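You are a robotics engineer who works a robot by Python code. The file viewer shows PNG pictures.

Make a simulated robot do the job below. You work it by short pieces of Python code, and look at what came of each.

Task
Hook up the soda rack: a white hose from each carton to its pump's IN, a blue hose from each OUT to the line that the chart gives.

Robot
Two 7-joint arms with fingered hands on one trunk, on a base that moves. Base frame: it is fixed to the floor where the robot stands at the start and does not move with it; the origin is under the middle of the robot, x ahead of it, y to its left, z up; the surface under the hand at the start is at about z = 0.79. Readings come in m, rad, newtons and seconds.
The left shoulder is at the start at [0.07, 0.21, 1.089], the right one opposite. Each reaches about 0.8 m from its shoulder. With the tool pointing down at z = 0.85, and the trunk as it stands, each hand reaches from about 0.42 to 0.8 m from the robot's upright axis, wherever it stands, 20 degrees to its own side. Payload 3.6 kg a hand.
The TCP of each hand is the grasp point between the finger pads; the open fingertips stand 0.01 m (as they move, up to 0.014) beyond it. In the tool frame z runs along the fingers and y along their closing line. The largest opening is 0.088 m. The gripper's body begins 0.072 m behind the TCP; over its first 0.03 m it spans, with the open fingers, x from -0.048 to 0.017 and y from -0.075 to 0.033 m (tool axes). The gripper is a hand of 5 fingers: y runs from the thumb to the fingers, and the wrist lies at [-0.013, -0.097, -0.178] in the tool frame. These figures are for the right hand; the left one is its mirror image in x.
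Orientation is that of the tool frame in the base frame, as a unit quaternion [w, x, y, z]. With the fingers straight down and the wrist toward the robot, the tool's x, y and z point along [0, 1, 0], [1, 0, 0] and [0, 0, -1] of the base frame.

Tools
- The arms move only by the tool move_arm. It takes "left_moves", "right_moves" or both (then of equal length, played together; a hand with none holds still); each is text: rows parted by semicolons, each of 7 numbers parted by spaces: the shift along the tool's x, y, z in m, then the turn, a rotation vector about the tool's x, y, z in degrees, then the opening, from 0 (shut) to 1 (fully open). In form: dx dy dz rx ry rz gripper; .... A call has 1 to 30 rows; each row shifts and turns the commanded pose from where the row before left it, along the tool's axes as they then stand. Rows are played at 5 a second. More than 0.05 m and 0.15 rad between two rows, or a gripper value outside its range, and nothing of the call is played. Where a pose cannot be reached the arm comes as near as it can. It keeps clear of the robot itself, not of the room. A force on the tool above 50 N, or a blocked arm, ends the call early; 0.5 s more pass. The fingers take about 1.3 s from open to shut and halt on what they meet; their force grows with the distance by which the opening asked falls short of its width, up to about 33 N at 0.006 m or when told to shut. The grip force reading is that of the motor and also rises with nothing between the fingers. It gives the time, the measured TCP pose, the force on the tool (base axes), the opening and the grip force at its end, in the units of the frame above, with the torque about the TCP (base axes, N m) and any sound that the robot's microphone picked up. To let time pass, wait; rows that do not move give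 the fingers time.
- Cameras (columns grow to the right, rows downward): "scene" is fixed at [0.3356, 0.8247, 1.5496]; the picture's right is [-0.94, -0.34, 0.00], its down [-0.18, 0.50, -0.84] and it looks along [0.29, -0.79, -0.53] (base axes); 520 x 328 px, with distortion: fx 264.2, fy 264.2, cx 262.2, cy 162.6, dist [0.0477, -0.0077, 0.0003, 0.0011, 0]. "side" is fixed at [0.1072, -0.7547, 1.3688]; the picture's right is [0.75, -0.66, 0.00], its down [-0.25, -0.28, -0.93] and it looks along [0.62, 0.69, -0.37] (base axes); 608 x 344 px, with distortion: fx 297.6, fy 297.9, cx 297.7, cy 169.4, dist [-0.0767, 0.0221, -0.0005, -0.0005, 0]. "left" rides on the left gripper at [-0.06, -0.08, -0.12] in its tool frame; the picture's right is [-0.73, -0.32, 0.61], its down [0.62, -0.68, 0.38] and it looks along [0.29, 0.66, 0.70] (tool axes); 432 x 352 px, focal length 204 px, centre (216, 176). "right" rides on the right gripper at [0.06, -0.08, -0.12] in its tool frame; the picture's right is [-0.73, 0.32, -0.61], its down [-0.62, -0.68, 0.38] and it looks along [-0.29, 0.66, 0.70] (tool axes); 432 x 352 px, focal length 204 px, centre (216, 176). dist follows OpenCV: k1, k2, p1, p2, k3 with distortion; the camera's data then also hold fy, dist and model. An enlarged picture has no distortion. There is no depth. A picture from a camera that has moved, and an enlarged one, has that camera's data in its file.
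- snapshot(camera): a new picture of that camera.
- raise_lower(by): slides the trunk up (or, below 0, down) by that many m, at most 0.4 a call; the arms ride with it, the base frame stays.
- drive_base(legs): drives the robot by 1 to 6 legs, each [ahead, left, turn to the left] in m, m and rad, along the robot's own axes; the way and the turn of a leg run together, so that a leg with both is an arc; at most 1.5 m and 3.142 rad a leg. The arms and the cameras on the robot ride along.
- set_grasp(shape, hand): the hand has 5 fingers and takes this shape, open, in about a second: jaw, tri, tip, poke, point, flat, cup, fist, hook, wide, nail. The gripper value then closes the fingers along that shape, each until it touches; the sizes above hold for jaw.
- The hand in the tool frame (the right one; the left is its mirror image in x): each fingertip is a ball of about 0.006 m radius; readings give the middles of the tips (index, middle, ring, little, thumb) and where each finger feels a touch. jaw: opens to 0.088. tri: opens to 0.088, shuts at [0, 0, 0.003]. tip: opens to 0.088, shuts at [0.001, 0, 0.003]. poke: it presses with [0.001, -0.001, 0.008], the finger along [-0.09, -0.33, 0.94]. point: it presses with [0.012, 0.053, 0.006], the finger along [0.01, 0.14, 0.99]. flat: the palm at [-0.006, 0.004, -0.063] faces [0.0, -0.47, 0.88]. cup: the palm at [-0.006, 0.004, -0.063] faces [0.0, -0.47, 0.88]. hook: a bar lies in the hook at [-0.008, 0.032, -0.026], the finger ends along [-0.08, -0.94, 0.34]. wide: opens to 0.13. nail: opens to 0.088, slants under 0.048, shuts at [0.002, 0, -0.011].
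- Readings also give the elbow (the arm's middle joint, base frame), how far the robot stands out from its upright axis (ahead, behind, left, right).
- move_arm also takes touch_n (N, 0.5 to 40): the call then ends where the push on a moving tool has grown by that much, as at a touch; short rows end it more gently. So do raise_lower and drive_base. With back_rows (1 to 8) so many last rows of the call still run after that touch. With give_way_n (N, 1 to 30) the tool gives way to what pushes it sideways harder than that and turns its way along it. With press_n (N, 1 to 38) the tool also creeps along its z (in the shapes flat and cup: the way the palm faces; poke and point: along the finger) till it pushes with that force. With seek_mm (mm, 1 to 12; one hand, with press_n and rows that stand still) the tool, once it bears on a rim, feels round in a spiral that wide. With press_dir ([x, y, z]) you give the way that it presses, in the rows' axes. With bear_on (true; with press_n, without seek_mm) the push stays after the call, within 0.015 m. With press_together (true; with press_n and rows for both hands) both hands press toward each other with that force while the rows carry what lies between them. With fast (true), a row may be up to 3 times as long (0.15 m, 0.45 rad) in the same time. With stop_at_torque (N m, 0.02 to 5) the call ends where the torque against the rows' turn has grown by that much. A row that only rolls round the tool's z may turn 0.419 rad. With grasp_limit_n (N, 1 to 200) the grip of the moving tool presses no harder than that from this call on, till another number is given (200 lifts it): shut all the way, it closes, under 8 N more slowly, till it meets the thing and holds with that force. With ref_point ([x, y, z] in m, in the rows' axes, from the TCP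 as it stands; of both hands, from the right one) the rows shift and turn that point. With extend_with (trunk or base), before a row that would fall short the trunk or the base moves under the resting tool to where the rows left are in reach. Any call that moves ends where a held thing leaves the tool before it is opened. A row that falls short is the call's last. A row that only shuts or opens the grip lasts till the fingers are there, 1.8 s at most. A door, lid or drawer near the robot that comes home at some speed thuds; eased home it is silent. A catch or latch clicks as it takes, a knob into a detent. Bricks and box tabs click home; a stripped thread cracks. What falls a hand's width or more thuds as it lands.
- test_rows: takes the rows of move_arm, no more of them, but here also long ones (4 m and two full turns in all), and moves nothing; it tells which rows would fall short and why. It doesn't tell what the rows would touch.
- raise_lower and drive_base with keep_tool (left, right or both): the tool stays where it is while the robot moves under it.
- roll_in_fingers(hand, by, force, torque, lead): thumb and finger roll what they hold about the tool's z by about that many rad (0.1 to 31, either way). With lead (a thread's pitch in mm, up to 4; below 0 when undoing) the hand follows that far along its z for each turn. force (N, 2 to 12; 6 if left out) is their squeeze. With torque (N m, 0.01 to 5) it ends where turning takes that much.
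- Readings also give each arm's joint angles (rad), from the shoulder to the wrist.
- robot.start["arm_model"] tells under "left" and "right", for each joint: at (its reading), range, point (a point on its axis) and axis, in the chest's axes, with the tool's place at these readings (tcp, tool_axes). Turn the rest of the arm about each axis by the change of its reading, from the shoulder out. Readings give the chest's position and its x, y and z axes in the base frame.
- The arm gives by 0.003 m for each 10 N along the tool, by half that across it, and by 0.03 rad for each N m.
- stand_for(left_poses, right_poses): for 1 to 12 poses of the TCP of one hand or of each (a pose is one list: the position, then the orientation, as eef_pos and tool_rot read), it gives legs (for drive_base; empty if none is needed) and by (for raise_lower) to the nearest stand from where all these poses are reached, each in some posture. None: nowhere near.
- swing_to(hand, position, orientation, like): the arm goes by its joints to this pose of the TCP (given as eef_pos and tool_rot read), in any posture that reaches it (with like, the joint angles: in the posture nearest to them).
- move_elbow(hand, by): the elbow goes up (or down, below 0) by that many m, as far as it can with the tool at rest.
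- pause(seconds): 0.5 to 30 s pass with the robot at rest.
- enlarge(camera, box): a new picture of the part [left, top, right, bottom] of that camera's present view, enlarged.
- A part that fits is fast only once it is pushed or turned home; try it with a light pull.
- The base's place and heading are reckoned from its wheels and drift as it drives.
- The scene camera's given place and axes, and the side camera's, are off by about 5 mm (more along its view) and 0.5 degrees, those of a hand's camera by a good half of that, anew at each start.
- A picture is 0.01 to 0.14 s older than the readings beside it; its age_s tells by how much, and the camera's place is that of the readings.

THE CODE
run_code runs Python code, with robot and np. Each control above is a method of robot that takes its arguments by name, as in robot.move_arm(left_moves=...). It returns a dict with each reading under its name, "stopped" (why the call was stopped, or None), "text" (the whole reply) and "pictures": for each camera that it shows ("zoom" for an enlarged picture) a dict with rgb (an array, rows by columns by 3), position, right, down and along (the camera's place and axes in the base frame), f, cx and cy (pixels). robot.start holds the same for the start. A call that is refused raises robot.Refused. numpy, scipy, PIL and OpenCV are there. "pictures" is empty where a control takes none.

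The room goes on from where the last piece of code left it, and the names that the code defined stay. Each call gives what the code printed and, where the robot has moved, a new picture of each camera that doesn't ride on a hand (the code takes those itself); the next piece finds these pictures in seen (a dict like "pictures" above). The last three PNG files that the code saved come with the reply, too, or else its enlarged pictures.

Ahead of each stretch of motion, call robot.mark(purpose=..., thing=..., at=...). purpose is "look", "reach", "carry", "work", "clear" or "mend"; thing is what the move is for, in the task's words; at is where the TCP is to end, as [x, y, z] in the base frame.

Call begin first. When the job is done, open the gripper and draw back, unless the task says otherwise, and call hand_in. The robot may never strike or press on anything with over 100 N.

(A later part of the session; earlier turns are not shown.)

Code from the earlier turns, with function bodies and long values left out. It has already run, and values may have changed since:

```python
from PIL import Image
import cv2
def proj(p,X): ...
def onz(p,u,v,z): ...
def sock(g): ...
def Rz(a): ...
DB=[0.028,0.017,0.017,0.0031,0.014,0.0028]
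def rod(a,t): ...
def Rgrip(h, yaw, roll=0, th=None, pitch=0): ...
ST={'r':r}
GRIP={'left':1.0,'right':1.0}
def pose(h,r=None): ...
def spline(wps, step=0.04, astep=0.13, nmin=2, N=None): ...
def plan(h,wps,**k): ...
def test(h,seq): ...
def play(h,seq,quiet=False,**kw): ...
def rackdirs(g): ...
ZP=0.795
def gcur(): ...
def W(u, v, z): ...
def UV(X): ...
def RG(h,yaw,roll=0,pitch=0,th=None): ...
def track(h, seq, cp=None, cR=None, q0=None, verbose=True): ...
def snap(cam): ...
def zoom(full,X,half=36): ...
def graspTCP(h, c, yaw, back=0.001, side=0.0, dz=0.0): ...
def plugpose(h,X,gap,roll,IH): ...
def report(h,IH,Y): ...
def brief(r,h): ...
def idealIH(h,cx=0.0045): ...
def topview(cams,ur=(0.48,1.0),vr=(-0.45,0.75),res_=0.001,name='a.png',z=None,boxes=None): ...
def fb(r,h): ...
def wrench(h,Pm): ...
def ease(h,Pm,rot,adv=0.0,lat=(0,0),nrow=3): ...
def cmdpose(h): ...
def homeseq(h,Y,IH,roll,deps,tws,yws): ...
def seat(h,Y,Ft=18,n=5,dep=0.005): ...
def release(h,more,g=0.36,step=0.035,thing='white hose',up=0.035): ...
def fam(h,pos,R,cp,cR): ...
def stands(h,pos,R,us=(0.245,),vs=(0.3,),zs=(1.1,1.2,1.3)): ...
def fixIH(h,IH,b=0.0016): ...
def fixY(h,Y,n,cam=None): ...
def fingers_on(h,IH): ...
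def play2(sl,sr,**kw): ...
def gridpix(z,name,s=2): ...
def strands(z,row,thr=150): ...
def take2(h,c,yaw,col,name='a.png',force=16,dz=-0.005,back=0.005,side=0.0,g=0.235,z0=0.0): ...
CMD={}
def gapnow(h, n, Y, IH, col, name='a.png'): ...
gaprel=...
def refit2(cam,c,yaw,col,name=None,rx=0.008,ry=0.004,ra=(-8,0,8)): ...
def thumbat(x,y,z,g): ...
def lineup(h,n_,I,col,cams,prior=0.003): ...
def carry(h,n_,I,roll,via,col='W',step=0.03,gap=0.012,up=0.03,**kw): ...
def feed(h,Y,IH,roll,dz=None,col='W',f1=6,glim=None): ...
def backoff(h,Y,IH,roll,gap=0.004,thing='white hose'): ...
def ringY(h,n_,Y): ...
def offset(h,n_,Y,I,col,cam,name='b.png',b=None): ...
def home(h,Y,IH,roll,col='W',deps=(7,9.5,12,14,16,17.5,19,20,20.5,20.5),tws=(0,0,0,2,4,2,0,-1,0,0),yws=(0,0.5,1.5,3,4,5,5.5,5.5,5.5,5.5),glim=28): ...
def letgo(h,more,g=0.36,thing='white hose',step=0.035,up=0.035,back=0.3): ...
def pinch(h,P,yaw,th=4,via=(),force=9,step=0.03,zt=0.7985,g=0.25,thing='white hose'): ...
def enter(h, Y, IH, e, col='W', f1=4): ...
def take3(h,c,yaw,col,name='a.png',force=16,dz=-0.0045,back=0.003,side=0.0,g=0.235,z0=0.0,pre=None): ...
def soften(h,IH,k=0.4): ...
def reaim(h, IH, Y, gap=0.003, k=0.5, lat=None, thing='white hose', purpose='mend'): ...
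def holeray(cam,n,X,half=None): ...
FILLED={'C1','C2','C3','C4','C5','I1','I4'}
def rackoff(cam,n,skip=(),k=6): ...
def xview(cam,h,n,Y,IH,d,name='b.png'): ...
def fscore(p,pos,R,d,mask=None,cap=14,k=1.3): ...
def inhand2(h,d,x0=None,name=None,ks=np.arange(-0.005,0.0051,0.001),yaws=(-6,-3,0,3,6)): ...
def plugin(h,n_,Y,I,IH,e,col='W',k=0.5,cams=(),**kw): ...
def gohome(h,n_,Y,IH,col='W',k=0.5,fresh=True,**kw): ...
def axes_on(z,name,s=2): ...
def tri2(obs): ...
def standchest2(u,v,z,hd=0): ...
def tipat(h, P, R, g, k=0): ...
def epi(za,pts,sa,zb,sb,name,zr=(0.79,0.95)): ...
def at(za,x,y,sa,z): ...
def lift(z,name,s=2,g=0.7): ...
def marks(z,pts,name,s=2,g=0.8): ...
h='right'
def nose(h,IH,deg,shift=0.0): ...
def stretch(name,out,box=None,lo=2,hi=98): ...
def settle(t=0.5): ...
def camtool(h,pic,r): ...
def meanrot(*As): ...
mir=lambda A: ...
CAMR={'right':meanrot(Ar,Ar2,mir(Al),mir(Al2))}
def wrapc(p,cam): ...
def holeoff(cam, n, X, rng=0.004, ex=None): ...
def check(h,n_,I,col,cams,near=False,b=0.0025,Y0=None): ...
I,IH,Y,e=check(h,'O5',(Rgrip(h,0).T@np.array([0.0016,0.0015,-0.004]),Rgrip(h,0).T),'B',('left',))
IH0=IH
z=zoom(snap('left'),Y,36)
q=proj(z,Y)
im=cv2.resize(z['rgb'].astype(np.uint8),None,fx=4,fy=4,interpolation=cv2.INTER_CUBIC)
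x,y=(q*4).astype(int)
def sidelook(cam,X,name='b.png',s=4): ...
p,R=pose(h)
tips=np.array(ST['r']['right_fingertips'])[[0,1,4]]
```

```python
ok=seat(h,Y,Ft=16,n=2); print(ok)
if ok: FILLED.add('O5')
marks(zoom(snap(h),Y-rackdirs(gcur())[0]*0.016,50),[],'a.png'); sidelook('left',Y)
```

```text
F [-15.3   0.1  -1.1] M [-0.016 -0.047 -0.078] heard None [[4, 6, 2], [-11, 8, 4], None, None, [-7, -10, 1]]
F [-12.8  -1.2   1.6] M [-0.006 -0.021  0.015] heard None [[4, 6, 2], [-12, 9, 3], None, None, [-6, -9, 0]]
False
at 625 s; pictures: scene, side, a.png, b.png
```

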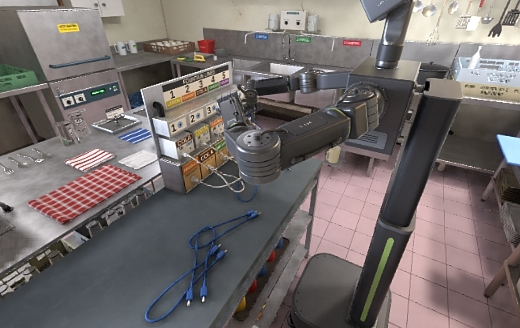

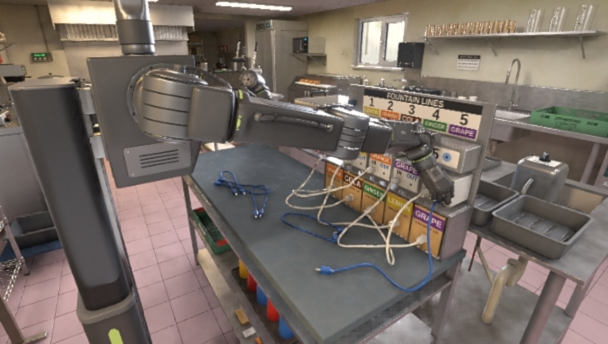

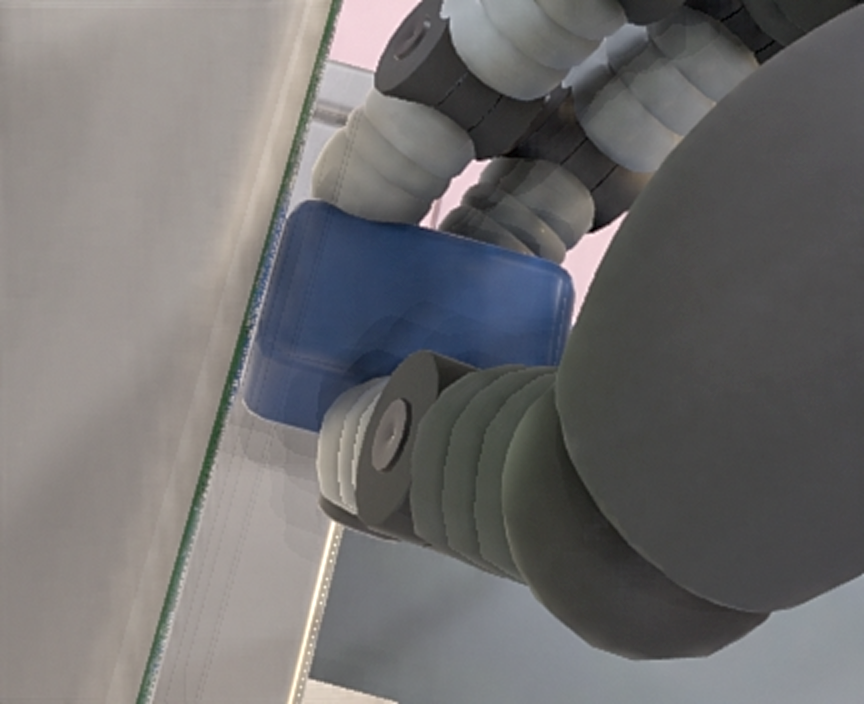

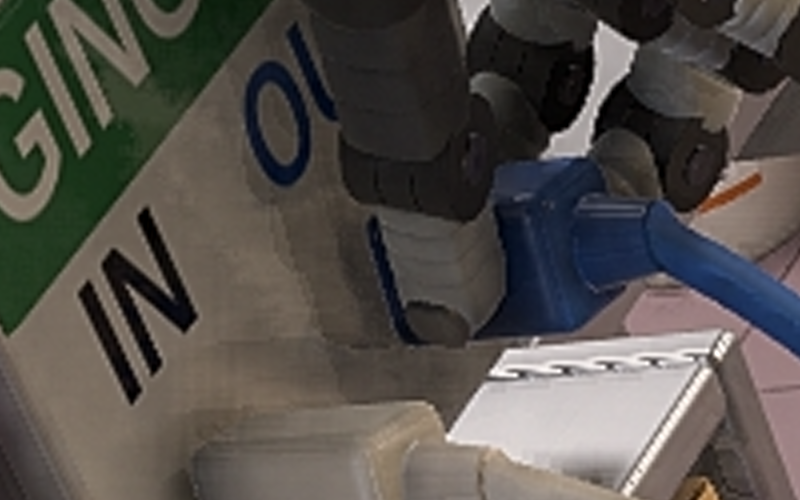

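```python
nn,l=rackdirs(gcur()); z=zoom(snap(h),Y-nn*0.004,36); marks(z,[Y,Y-nn*0.002,Y-nn*0.004],'a.png',s=2.2,g=0.7); print(UV(z['position']).round(4),UV(Y).round(4))
gaprel('O5','left','B','b.png'); gaprel('I5','left','W','c.png'); gaprel('I4','left','W')
p,R=pose(h); tips=np.array(ST['r']['right_fingertips'])[[0,1,4]]; print([(Rz(-gcur()[2])@(p+R@t-Y)*1000).round(1) for t in tips]); print(ST['r']['text'][-900:])
```

```text
[ 0.9808 -0.2761  1.1444] [ 0.9805 -0.3227  0.9834]
O5 left gap 1.9 ring off [0. 0. 0.] score 29
I5 left gap 1.2 ring off [0. 0. 0.] score 26
I4 left gap 6.7 ring off [0. 0. 0.] score 29
[array([ -5.1, -14.4,   5.1]), array([-17.7, -12.8,  -3.3]), array([-13.3,   8.1,   5. ])]
0.951, -0.178, 0.242]
right_contact_force: [-12.6, -0.2, 2.5]
right_mean force: [-12.79, 0.8, 1.57]
right_wrist_torque: [0.0, 0.04, 0.06]
right_gripper_width: 0.0116
right_grip_force: 28.1
right_shape: tri
right_fingertips: [[0.0053, 0.0088, 0.0019], [-0.0096, 0.0112, 0.0034], [-0.021, -0.0028, -0.0555], [-0.0318, -0.0037, -0.06], [-0.0073, -0.0115, 0.0011]]
right_touch: [[0.0039, 0.0062, 0.0025], [-0.0117, 0.009, 0.0029], -, -, [-0.006, -0.0089, 0.0005]]
right_joint angles: [1.325, 0.234, -1.475, 0.485, 0.836, -1.246, 2.337]
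right_elbow: [0.5492, -0.3788, 1.2204]
right joints allow a turn about the tool's z of: [0.0, -2.793]
trunk travel left (down, up): [-0.829, 0.111]
robot x, y, heading: [0.2299, -0.0696, -0.163]
stands out: [0.751, 0.267, 0.555, 0.327]
chest position: [0.2299, -0.0684, 1.2928]
chest axes: [[0.9868, -0.1621, -0.0002], [0.1621, 0.9868, -0.0005], [0.0003, 0.0004, 1.0]]
at 625 s; pictures: a.png, b.png, c.png
```

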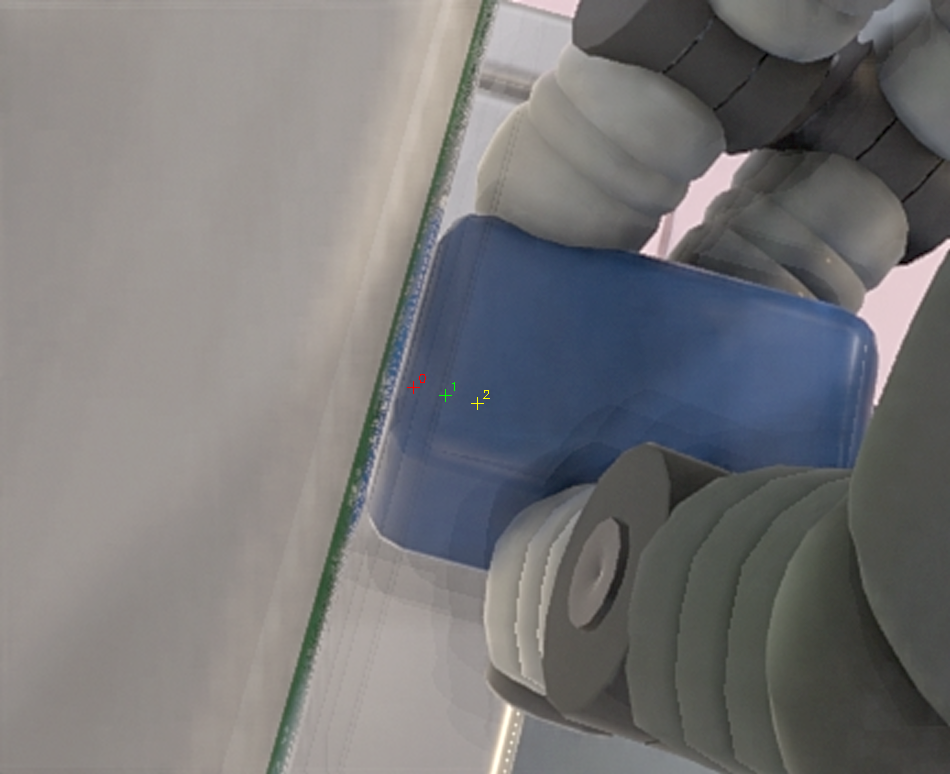

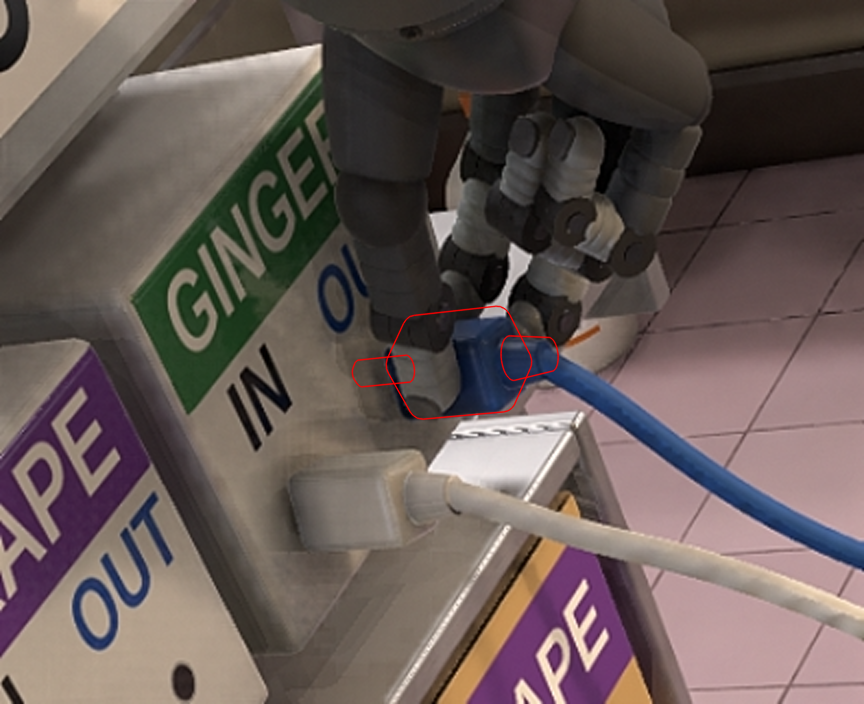

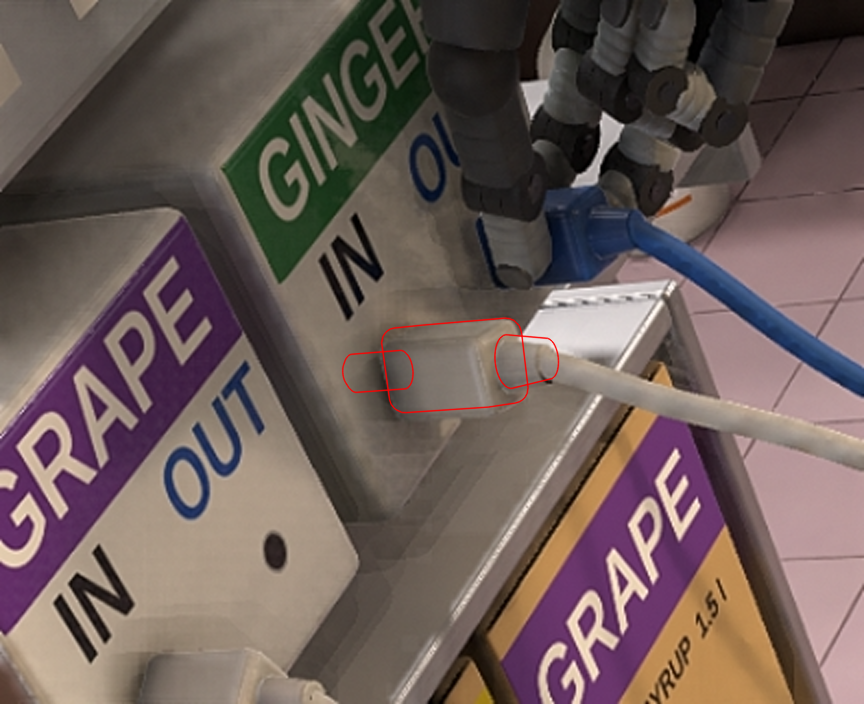

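```python
def axial(h,mm,n=2):
    p,R=pose(h); nn=rackdirs(gcur())[0]; seq=[(p,R,0)]+[(p+nn*mm*0.001*k/n,R,0) for k in range(1,n+1)]+[(p+nn*mm*0.001,R,0)]*2
    r=play(h,seq,quiet=True); print(mm,fb(r,h),UV(pose(h)[0]).round(4),[None if t is None else (np.array(t)*1000).round().astype(int).tolist() for t in r.get(h+'_touch',[])]); return r
robot.mark(purpose='work',thing='blue hose',at=(pose(h)[0]-nn*0.003).round(3).tolist())
r=axial(h,-8.5,4)
z=zoom(snap(h),Y-nn*0.004,36); marks(z,[],'a.png',s=2.0,g=0.7)
```

```text
-8.5 F [ 5.1 -1.4  1.8] T [-0.01 -0.02  0.08] gf 28.4 heard None  [ 0.9676 -0.3255  0.9885] [[5, 7, 2], [-10, 8, 3], None, None, [-4, -10, 2]]
at 626 s; pictures: scene, side, a.png
```

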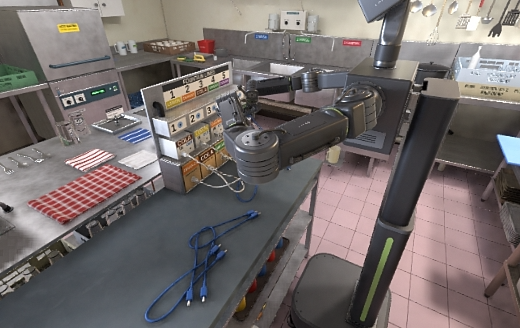

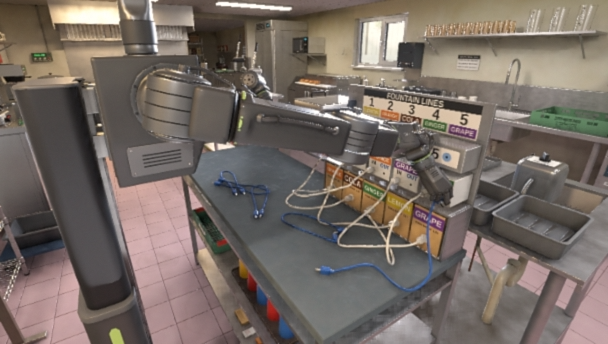

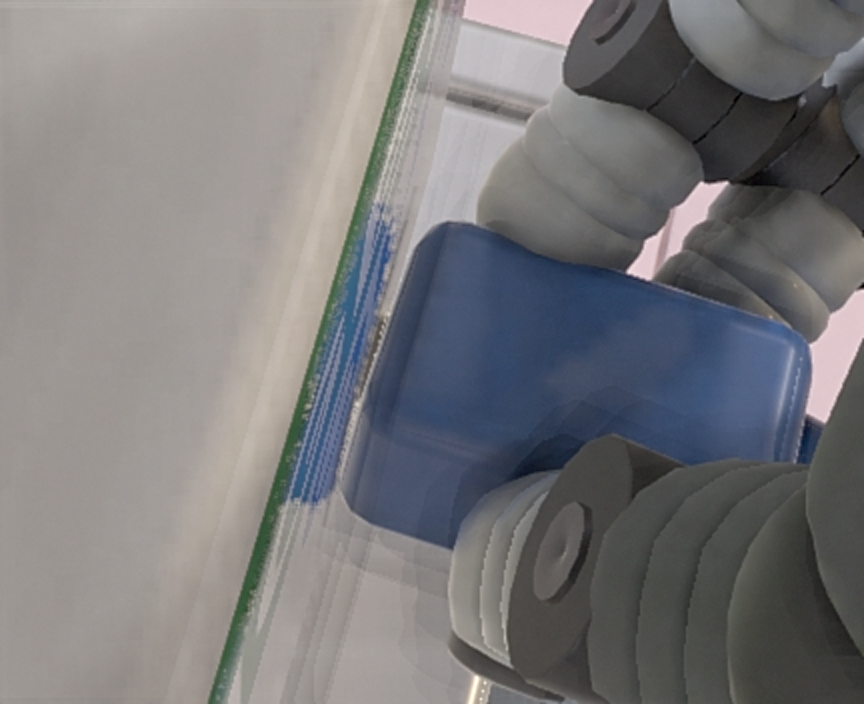

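```python
Pm=Y+nn*0.005; F,M=wrench(h,Pm); print(F.round(1),M.round(3))
r=ease(h,Pm,np.clip(M*np.array([0,35,35]),-3,3),adv=-0.8,lat=np.clip(F[1:]*0.2,-1,1),nrow=2)
z=zoom(snap(h),Y-nn*0.004,36); marks(z,[],'a.png',s=2.0,g=0.7)
```

```text
[ 5.1 -1.4  1.8] [-0.005  0.037  0.12 ]
F [5.2 0.5 0.9] M [-0.022  0.019  0.097] heard None [[4, 6, 2], [-10, 7, 2], None, None, [-4, -10, 3]]
at 627 s; pictures: scene, side, a.png
```

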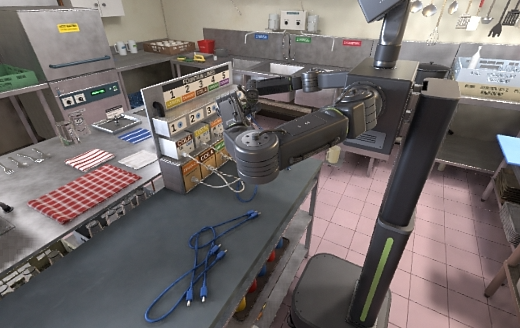

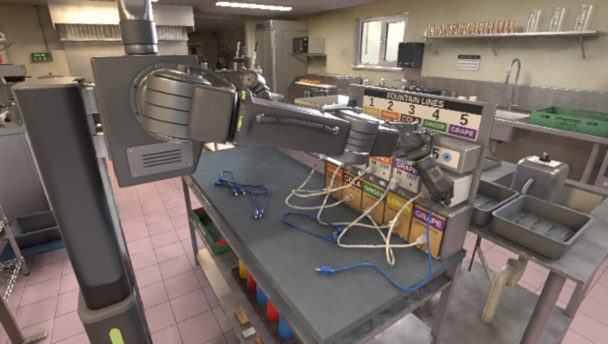

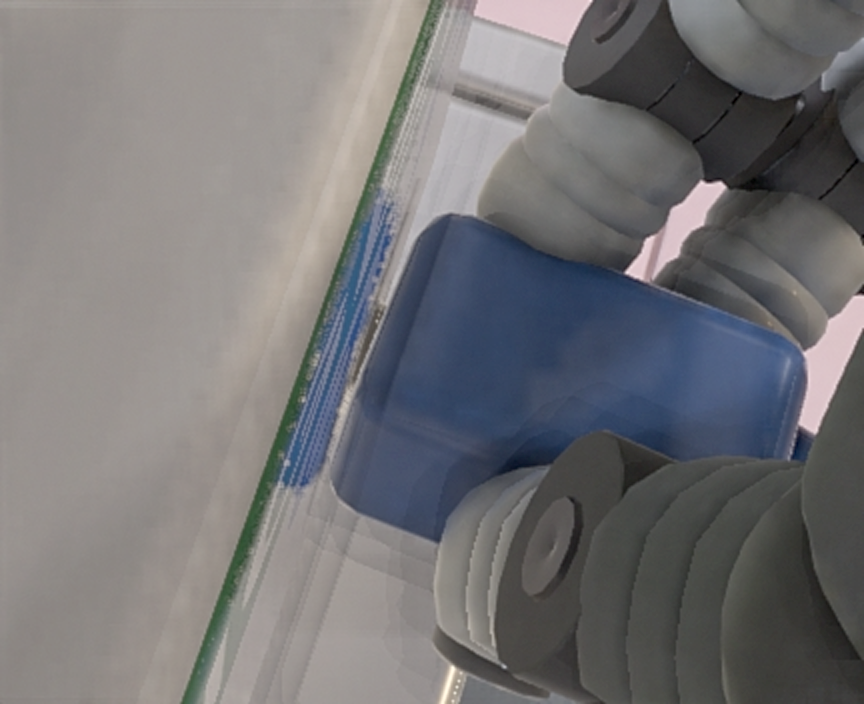

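```python
F,M=wrench(h,Pm)
r=ease(h,Pm,np.clip(M*np.array([0,25,25]),-2.5,2.5),adv=-2.5,lat=np.clip(F[1:]*0.2,-1,1),nrow=3)
z=zoom(snap(h),Y-nn*0.004,36); marks(z,[],'a.png',s=2.0,g=0.7)
```

```text
F [9.  1.2 0.7] M [ 0.037 -0.031  0.102] heard None [[4, 7, 2], [-10, 6, 3], None, None, [-3, -10, 2]]
at 629 s; pictures: scene, side, a.png
```

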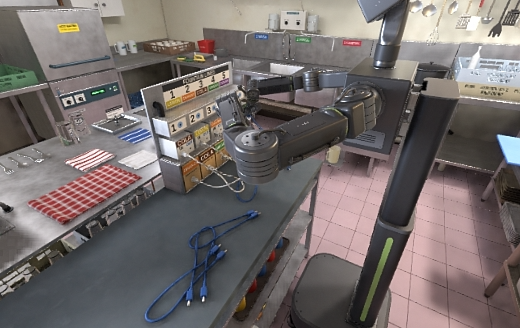

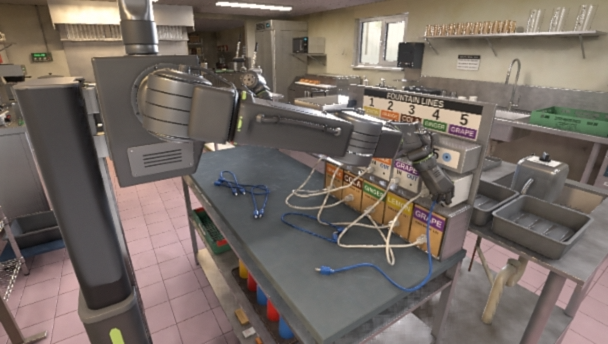

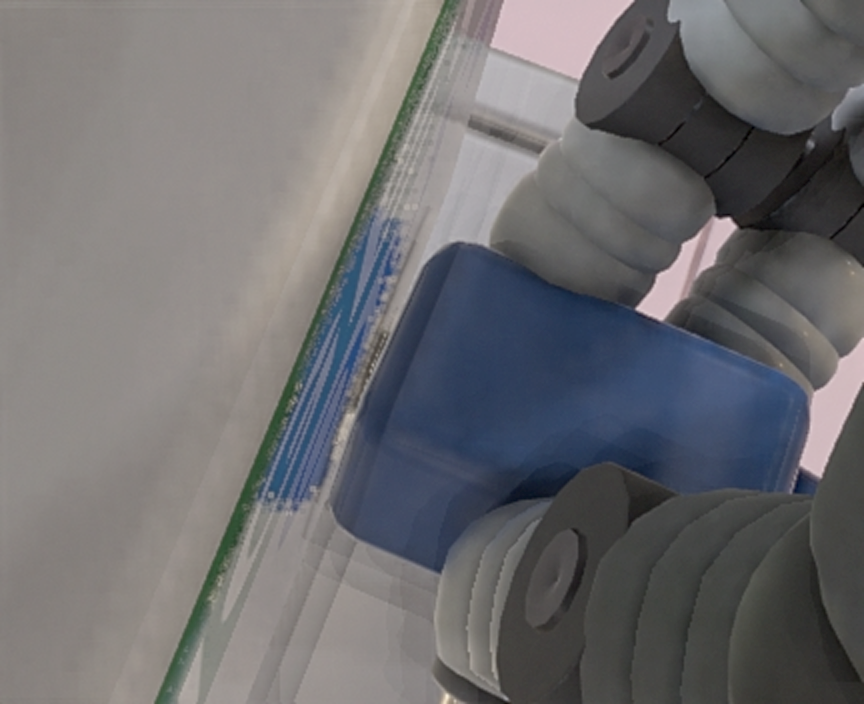

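```python
p,R=pose(h); T=rod(np.array([0,0,1.]),np.radians(-3)); seq=[(p,R,0)]+[(Pm+rod(np.array([0,0,1.]),np.radians(-3*k))@(p-Pm)+nn*0.0085*k,rod(np.array([0,0,1.]),np.radians(-3*k))@R,0) for k in(0.35,0.7,1,1)]
r=play(h,seq,quiet=True); print(fb(r,h)); marks(zoom(snap(h),Y-nn*0.004,36),[],'a.png',s=1.5,g=0.7); FILLED.add('O5')
r=letgo(h,[(W(0.80,-0.33,1.09),RG(h,40,12),0.35),(W(0.70,-0.27,1.11),RG(h,100,0),0.35),(W(0.675,-0.21,1.115),RG(h,135,0,th=np.radians(22)),0.35)],thing='blue hose',step=0.04)
sidelook('left',Y,'b.png'); marks(zoom(snap('left'),W(0.635,0.18,ZP),40),[],'c.png',s=1.6)
```

```text
F [-7.8 -1.5  0.8] T [-0.    0.02 -0.06] gf 28.1 heard None 
margins [13, 13, 22, 24, 26, 29, 31, 35, 38, 40, 42, 45, 41, 38, 36, 35, 35, 36, 37, 39, 42, 44, 46] max step 0.3 end [ 1.58  1.21 -1.65  2.05  1.91 -0.86  0.02]
r t636.1 at [ 0.6745 -0.2092  1.1148] F [ 0.7 -0.1 -0.6] w 0.0307 gf 0.1 q [ 1.8   1.2  -1.88  2.06  1.98 -0.79 -0.  ] chest z 1.291 
   off aim [-0.4  0.9 -0.2] [-0.07  0.13  0.26]
at 636 s; pictures: scene, side, a.png, b.png, c.png
```

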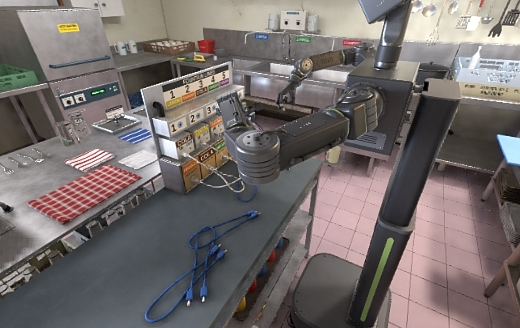

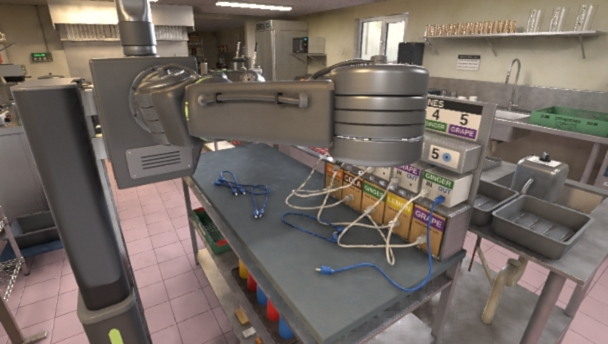

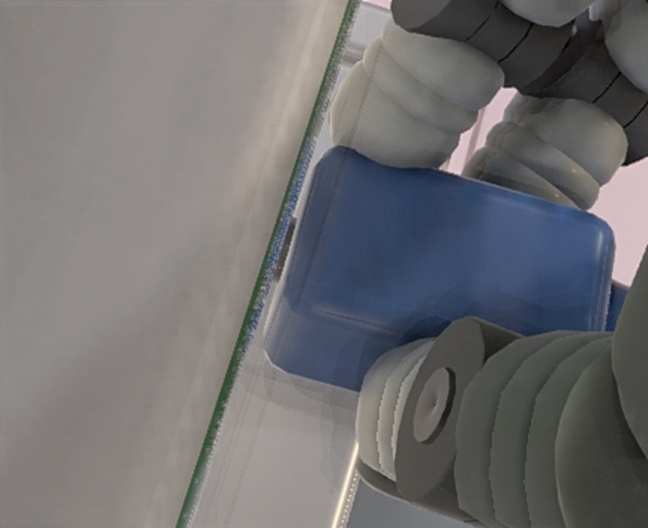

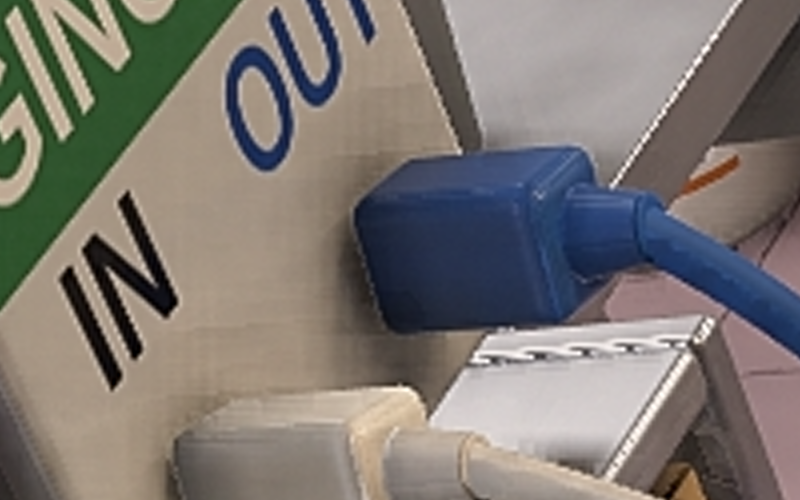

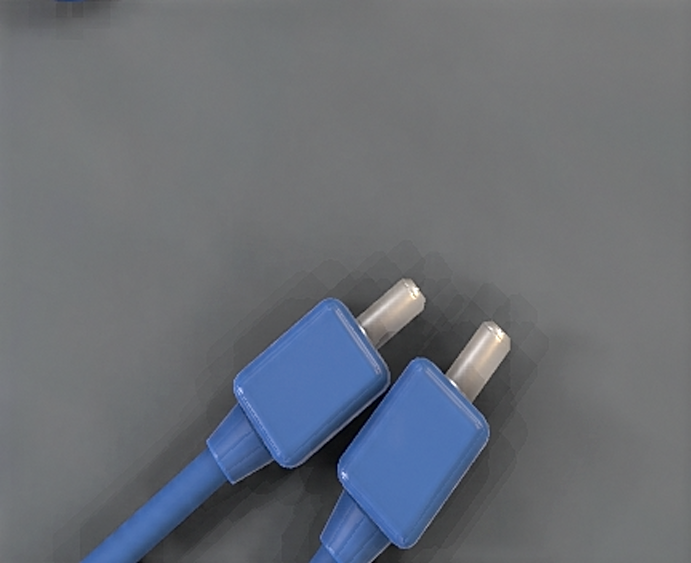

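```python
fl=snap('left'); z=zoom(fl,W(0.635,0.18,ZP),40)
ca=onz(z,310/1.6,385/1.6,ZP+0.004); cb=onz(z,413/1.6,455/1.6,ZP+0.004); ca[2]=cb[2]=ZP
def pxyaw(z,a,b,s): d=onz(z,b[0]/s,b[1]/s,ZP)-onz(z,a[0]/s,a[1]/s,ZP); return float(np.arctan2(d[1],d[0]))
ya=pxyaw(z,(222,465),(413,287),1.6); yb=pxyaw(z,(335,560),(497,330),1.6)
Ca=refit2('left',ca,ya,'B','a.png',rx=0.003,ry=0.003,ra=(-4,0,4)); Cb=refit2('left',cb,yb,'B','b.png',rx=0.003,ry=0.003,ra=(-4,0,4))
topview(['scene'],ur=(0.5,0.9),vr=(0.0,0.72),res_=0.0007,name='c.png')
```

```text
refit [0.6421 0.1793 0.7987] yaw -125.8 moved [ 0.  -0.7  0. ] score 61
refit [0.6216 0.1828 0.7987] yaw -115.3 moved [ 0.  -0.8  0. ] score 60
at 636 s; pictures: a.png, b.png, c.png
```

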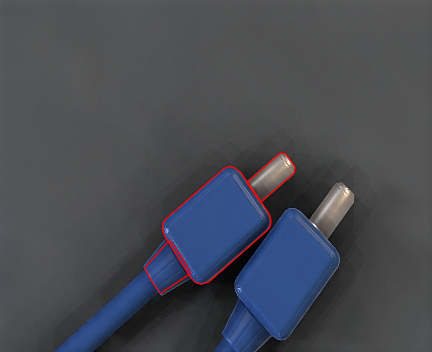

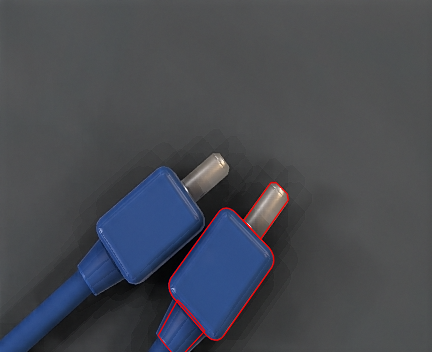

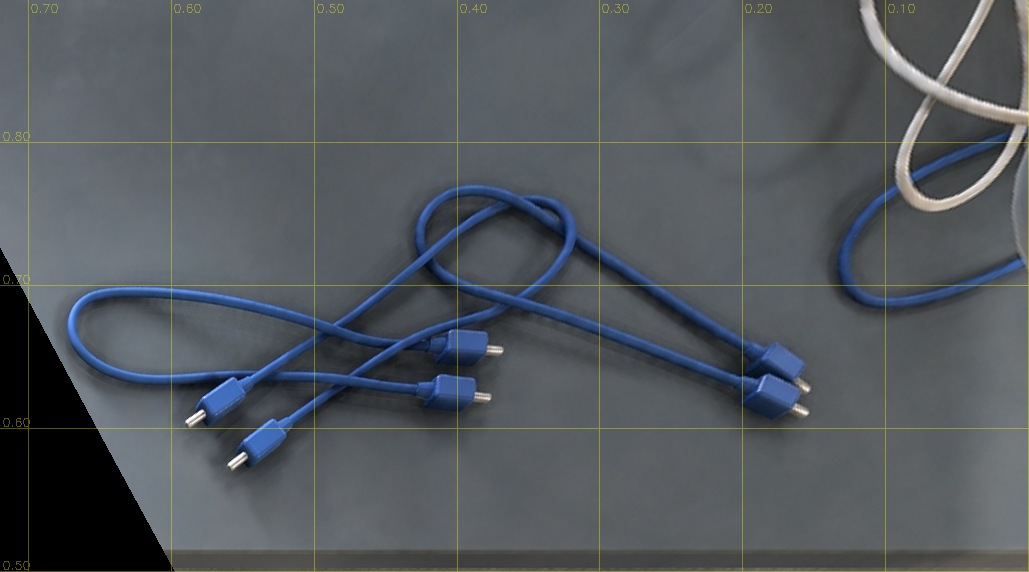

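```python
h='left'; c,yaw,_=Ca
def plugframe(c,yaw): return np.array([np.cos(yaw),np.sin(yaw),0]),np.array([-np.sin(yaw),np.cos(yaw),0])
def cage(h,c,yaw,x,yt,yf,dz,roll=0):
    # thumb at (x,yt), fingers at yf, in the plug's frame (y toward the fingers)
    s=1 if h=='left' else -1; ax,lf=plugframe(c,yaw); pg,_=graspTCP(h,c,yaw,back=0,dz=dz); R=Rgrip(h,yaw,np.radians(roll)*(-s))
    return (pg+ax*x+lf*s*(yt+yf)/2,R,((yf-yt)/2-0.0066)/0.0435)
w0=cage(h,c,yaw,-0.024,-0.0135,0.022,0.03)
seq=plan(h,[(W(0.66,0.2,0.95),RG(h,-130),0.33),w0],step=0.035); track(h,seq); t=test(h,seq); print(t[:60])
robot.mark(purpose='reach',thing='blue hose',at=graspTCP(h,c,yaw)[0].round(3).tolist())
r=play(h,seq)
Ca=refit2(h,c,yaw,'B','a.png',rx=0.003,ry=0.003,ra=(-3,0,3)); Cb=refit2(h,Cb[0],Cb[1],'B','b.png',rx=0.003,ry=0.003,ra=(-3,0,3))
```

```text
margins [44, 47, 50, 54, 59, 65, 71, 76, 81, 77, 74] max step 0.12 end [ 0.57  1.08 -1.24  1.54  2.06 -0.54 -0.66]
every row is in reach
left fingertips at the last pose, as n
l t639.2 at [0.6603 0.1993 0.8326] F [-0.9 -0.3 -0.2] w 0.0236 gf 0.0 q [ 0.69  1.09 -1.42  1.53  2.2  -0.48 -0.77] chest z 1.293 
   off aim [ 0.6  1.9 -0.9] [-0.14 -0.16 -0.26]
refit [0.6427 0.1789 0.7987] yaw -126.2 moved [-0.5  0.6  0. ] score 52
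refit [0.6222 0.1825 0.7987] yaw -116.1 moved [-0.7  0.4  0. ] score 59
at 639 s; pictures: scene, side, a.png, b.png
```

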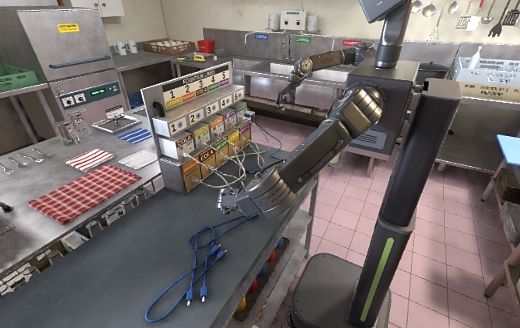

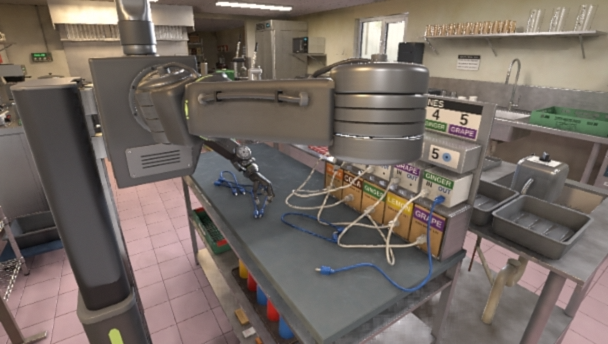

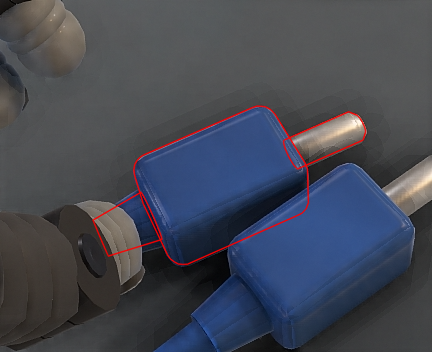

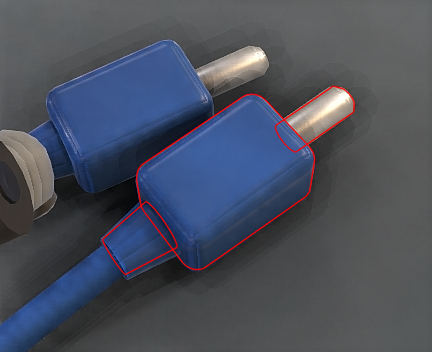

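```python
c,yaw,_=Ca; p,R=pose(h)
seq=[(p,R,GRIP[h])]+[cage(h,c,yaw,x,yt,0.022,dz,ro) for x,yt,dz,ro in [(-0.025,-0.0138,0.018,-2),(-0.025,-0.0138,0.007,-3),(-0.025,-0.0138,0.0005,-3),(-0.023,-0.020,0.0005,-3),(-0.019,-0.026,0.0005,-3),(-0.012,-0.031,0.0005,-3),(-0.004,-0.031,0.0005,-2),(-0.003,-0.024,0.004,0)]]
print(test(h,seq)[:50]); r=play(h,seq)
marks(zoom(snap(h),c,64),[],'b.png'); Ca=refit2(h,c,yaw,'B','a.png',rx=0.004,ry=0.004,ra=(-8,-4,0,4,8))
```

```text
every row is in reach
left fingertips at the last 
l t641.5 at [0.6436 0.1817 0.807 ] F [ 0.   0.  -0.1] w 0.0309 gf 0.0 q [ 0.64  1.05 -1.43  1.53  2.18 -0.42 -0.77] chest z 1.293 
   off aim [-0.7 -1.2 -0.5] [0.06 0.31 0.16]
refit [0.6422 0.1784 0.7987] yaw -126.1 moved [ 0.5 -0.8  0. ] score 53
at 642 s; pictures: scene, side, b.png, a.png
```

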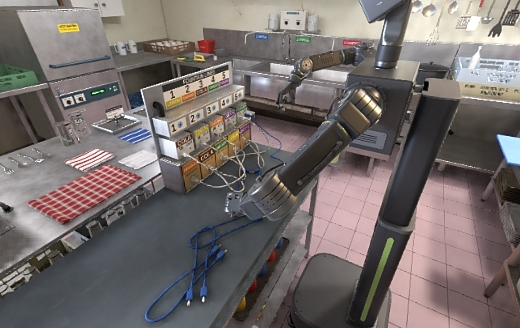

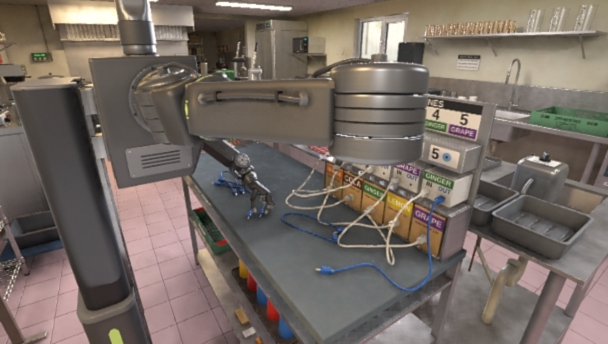

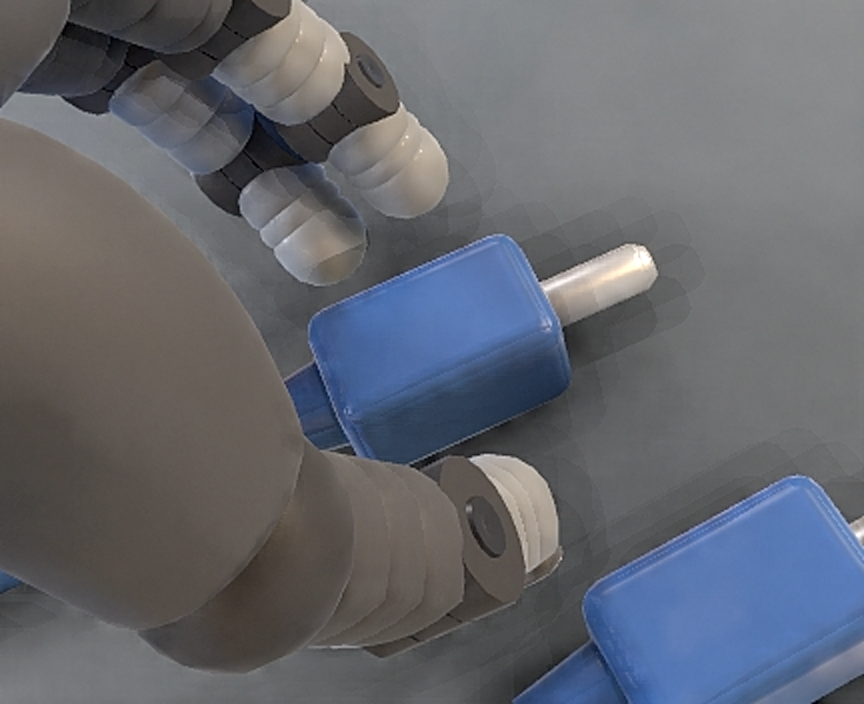

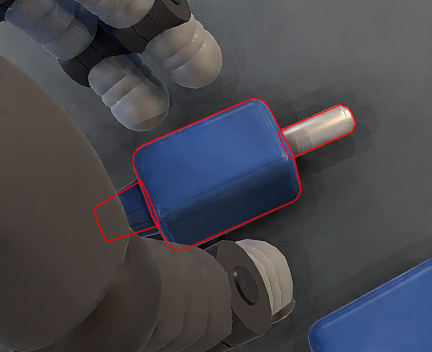

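```python
c,yaw,_=Ca; pg,Rg=graspTCP(h,c,yaw,back=0.004)
I=take3(h,c,yaw,'B',back=0.004,pre=[(pg+[0,0,0.003],Rg,0.27)])
```

```text
l t643.4 at [0.6453 0.1806 0.8013] F [ 1.5 -1.2  8.7] w 0.0172 gf 16.3 q [ 0.62  1.04 -1.41  1.51  2.18 -0.42 -0.79] chest z 1.292 
    {'left_touch': [[-8, 10, 3], [9, 11, 5], None, None, [-1, -7, 1]]}
   off aim [-0.  -2.1  2.3] [ 0.01 -0.46  0.14]
in hand: c [ 4.  -0.5 -1.5] rot [ 2.4  0.1 -0.6] scores [95, 95, 95, 55, 72]
   depth bias vs table 1.2
   tips in plug frame (index,middle,thumb) [[3.0, 13.6, 2.9], [-10.1, 12.2, -3.7], [-2.4, -10.7, 2.5]]
at 643 s; pictures: scene, side, a.png
```

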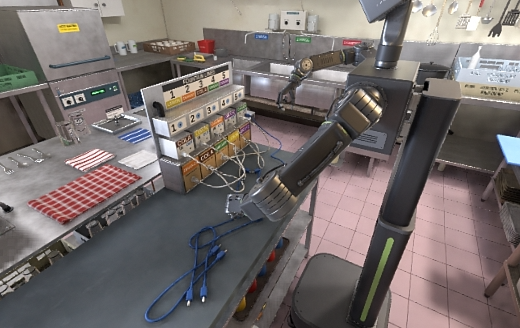

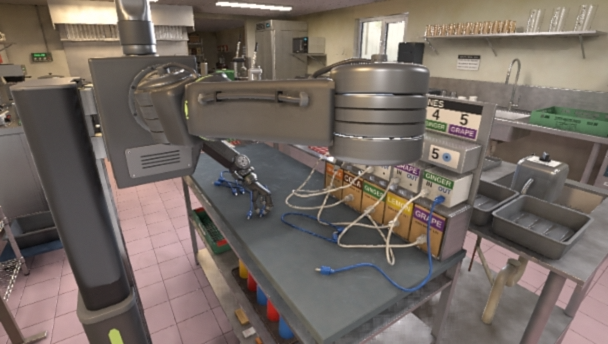

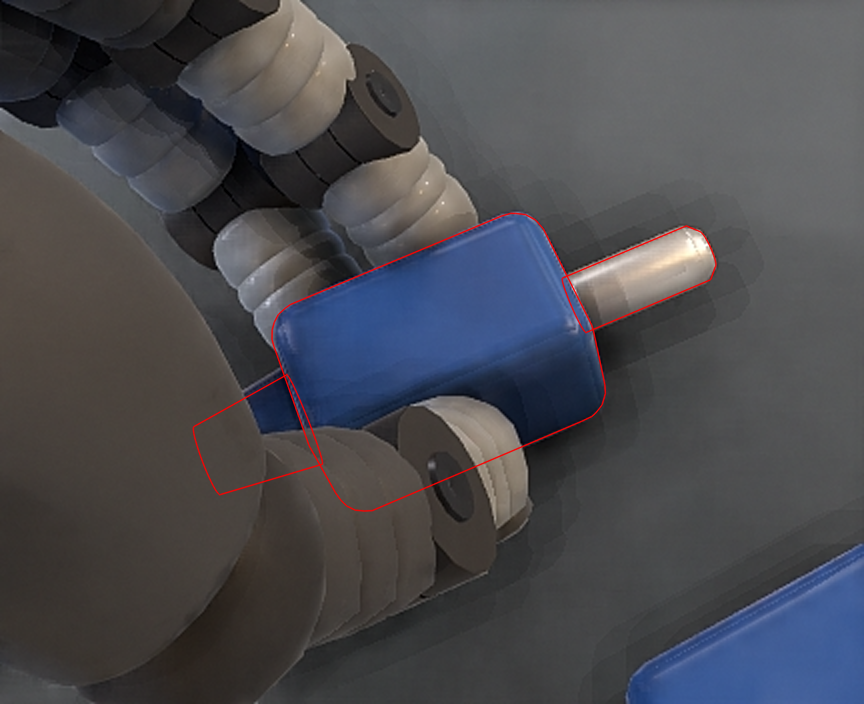

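```python
p,R=pose(h); best=None
for ya,pi_ in [(-115,35),(-95,35),(-75,35),(-75,20),(-60,35)]:
    R1=RG(h,(ya-126)/2,0,pi_*0.6); R2=RG(h,ya,0,pi_)
    seq=[(CMD[h],R,0)]+spline([(p+[0,0,0.002],R,0),(p+[0,0,0.03],R,0),(W(0.68,0.24,0.98),R1,0),(W(0.70,0.28,1.15),R2,0),(W(0.70,0.28,1.32),R2,0)],step=0.03); print(ya,pi_); track(h,seq)
```

```text
-115 35
margins [70, 75, 79, 77, 71, 64, 53, 43, 38, 33, 29, 25, 23, 21, 19, 17, 15, 13, 10, 8, 7] max step 0.24 end [ 2.03  1.38 -1.8   1.46  2.74 -1.34  0.04]
-95 35
margins [72, 75, 79, 77, 68, 60, 53, 46, 41, 42, 43, 44, 45, 45, 42, 39, 36, 33, 30, 32, 34] max step 0.17 end [ 0.2   1.5   0.18  1.76  2.39 -1.07  0.45]
-75 35
margins [72, 75, 79, 73, 67, 63, 59, 56, 54, 53, 58, 55, 50, 46, 43, 42, 41, 40, 41, 37, 35] max step 0.18 end [-0.05  1.27  0.64  2.04  1.8  -1.06  1.03]
-75 20
margins [72, 75, 79, 81, 77, 74, 71, 67, 61, 55, 50, 45, 41, 28, 37, 37, 38, 40, 41, 39, 37] max step 0.22 end [ 0.42  2.1  -0.3   2.03  2.49 -0.56  0.56]
-60 35
margins [72, 74, 79, 75, 71, 68, 66, 64, 63, 59, 52, 45, 37, 31, 26, 24, 22, 22, 23, 25, 27, 28] max step 0.18 end [-0.06  1.21  0.7   2.22  1.43 -1.11  1.43]
at 643 s; pictures: none, as the robot has not moved
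```

```python
R1=RG(h,-108,0,18); R2=RG(h,-90,0,30)
seq=[(CMD[h],R,0)]+spline([(p+[0,0,0.002],R,0),(p+[0,0,0.03],R,0),(W(0.675,0.235,0.97),R1,0),(W(0.70,0.28,1.13),R2,0)],step=0.025); t=test(h,seq); print(t[:100])
robot.mark(purpose='carry',thing='blue hose',at=plugpose(h,sock(gcur())['O4'],-0.014,10,I)[0].round(3).tolist())
if t.startswith('every'): r=play(h,seq)
I=inhand2(h,DB,x0=I,name='a.png')
marks(zoom(snap('side'),W(0.68,0.36,0.93),80),[],'b.png',s=1.7); marks(zoom(snap('scene'),W(0.68,0.36,0.88),90),[],'c.png',s=1.8)
```

```text
every row is in reach
left fingertips at the last pose, as now bent (base frame): [[0.744, 0.167, 1.
l t647.4 at [0.704  0.2776 1.1295] F [ 0.6  0.3 -1.4] w 0.0136 gf 15.7 q [ 0.8   1.65 -1.09  1.88  2.72 -0.56 -0.2 ] chest z 1.292 
    {'left_touch': [[-7, 9, 3], [7, 10, 3], None, None, [0, -8, 2]]}
   off aim [ 3.6 -3.  -0.5] [-0.17  0.36 -0.16]
in hand: c [ 3.8 -2.4 -0.5] rot [ 1.7 -4.  -0. ] scores [91, 79, 89, 88, 61]
at 648 s; pictures: scene, side, a.png, b.png, c.png
```

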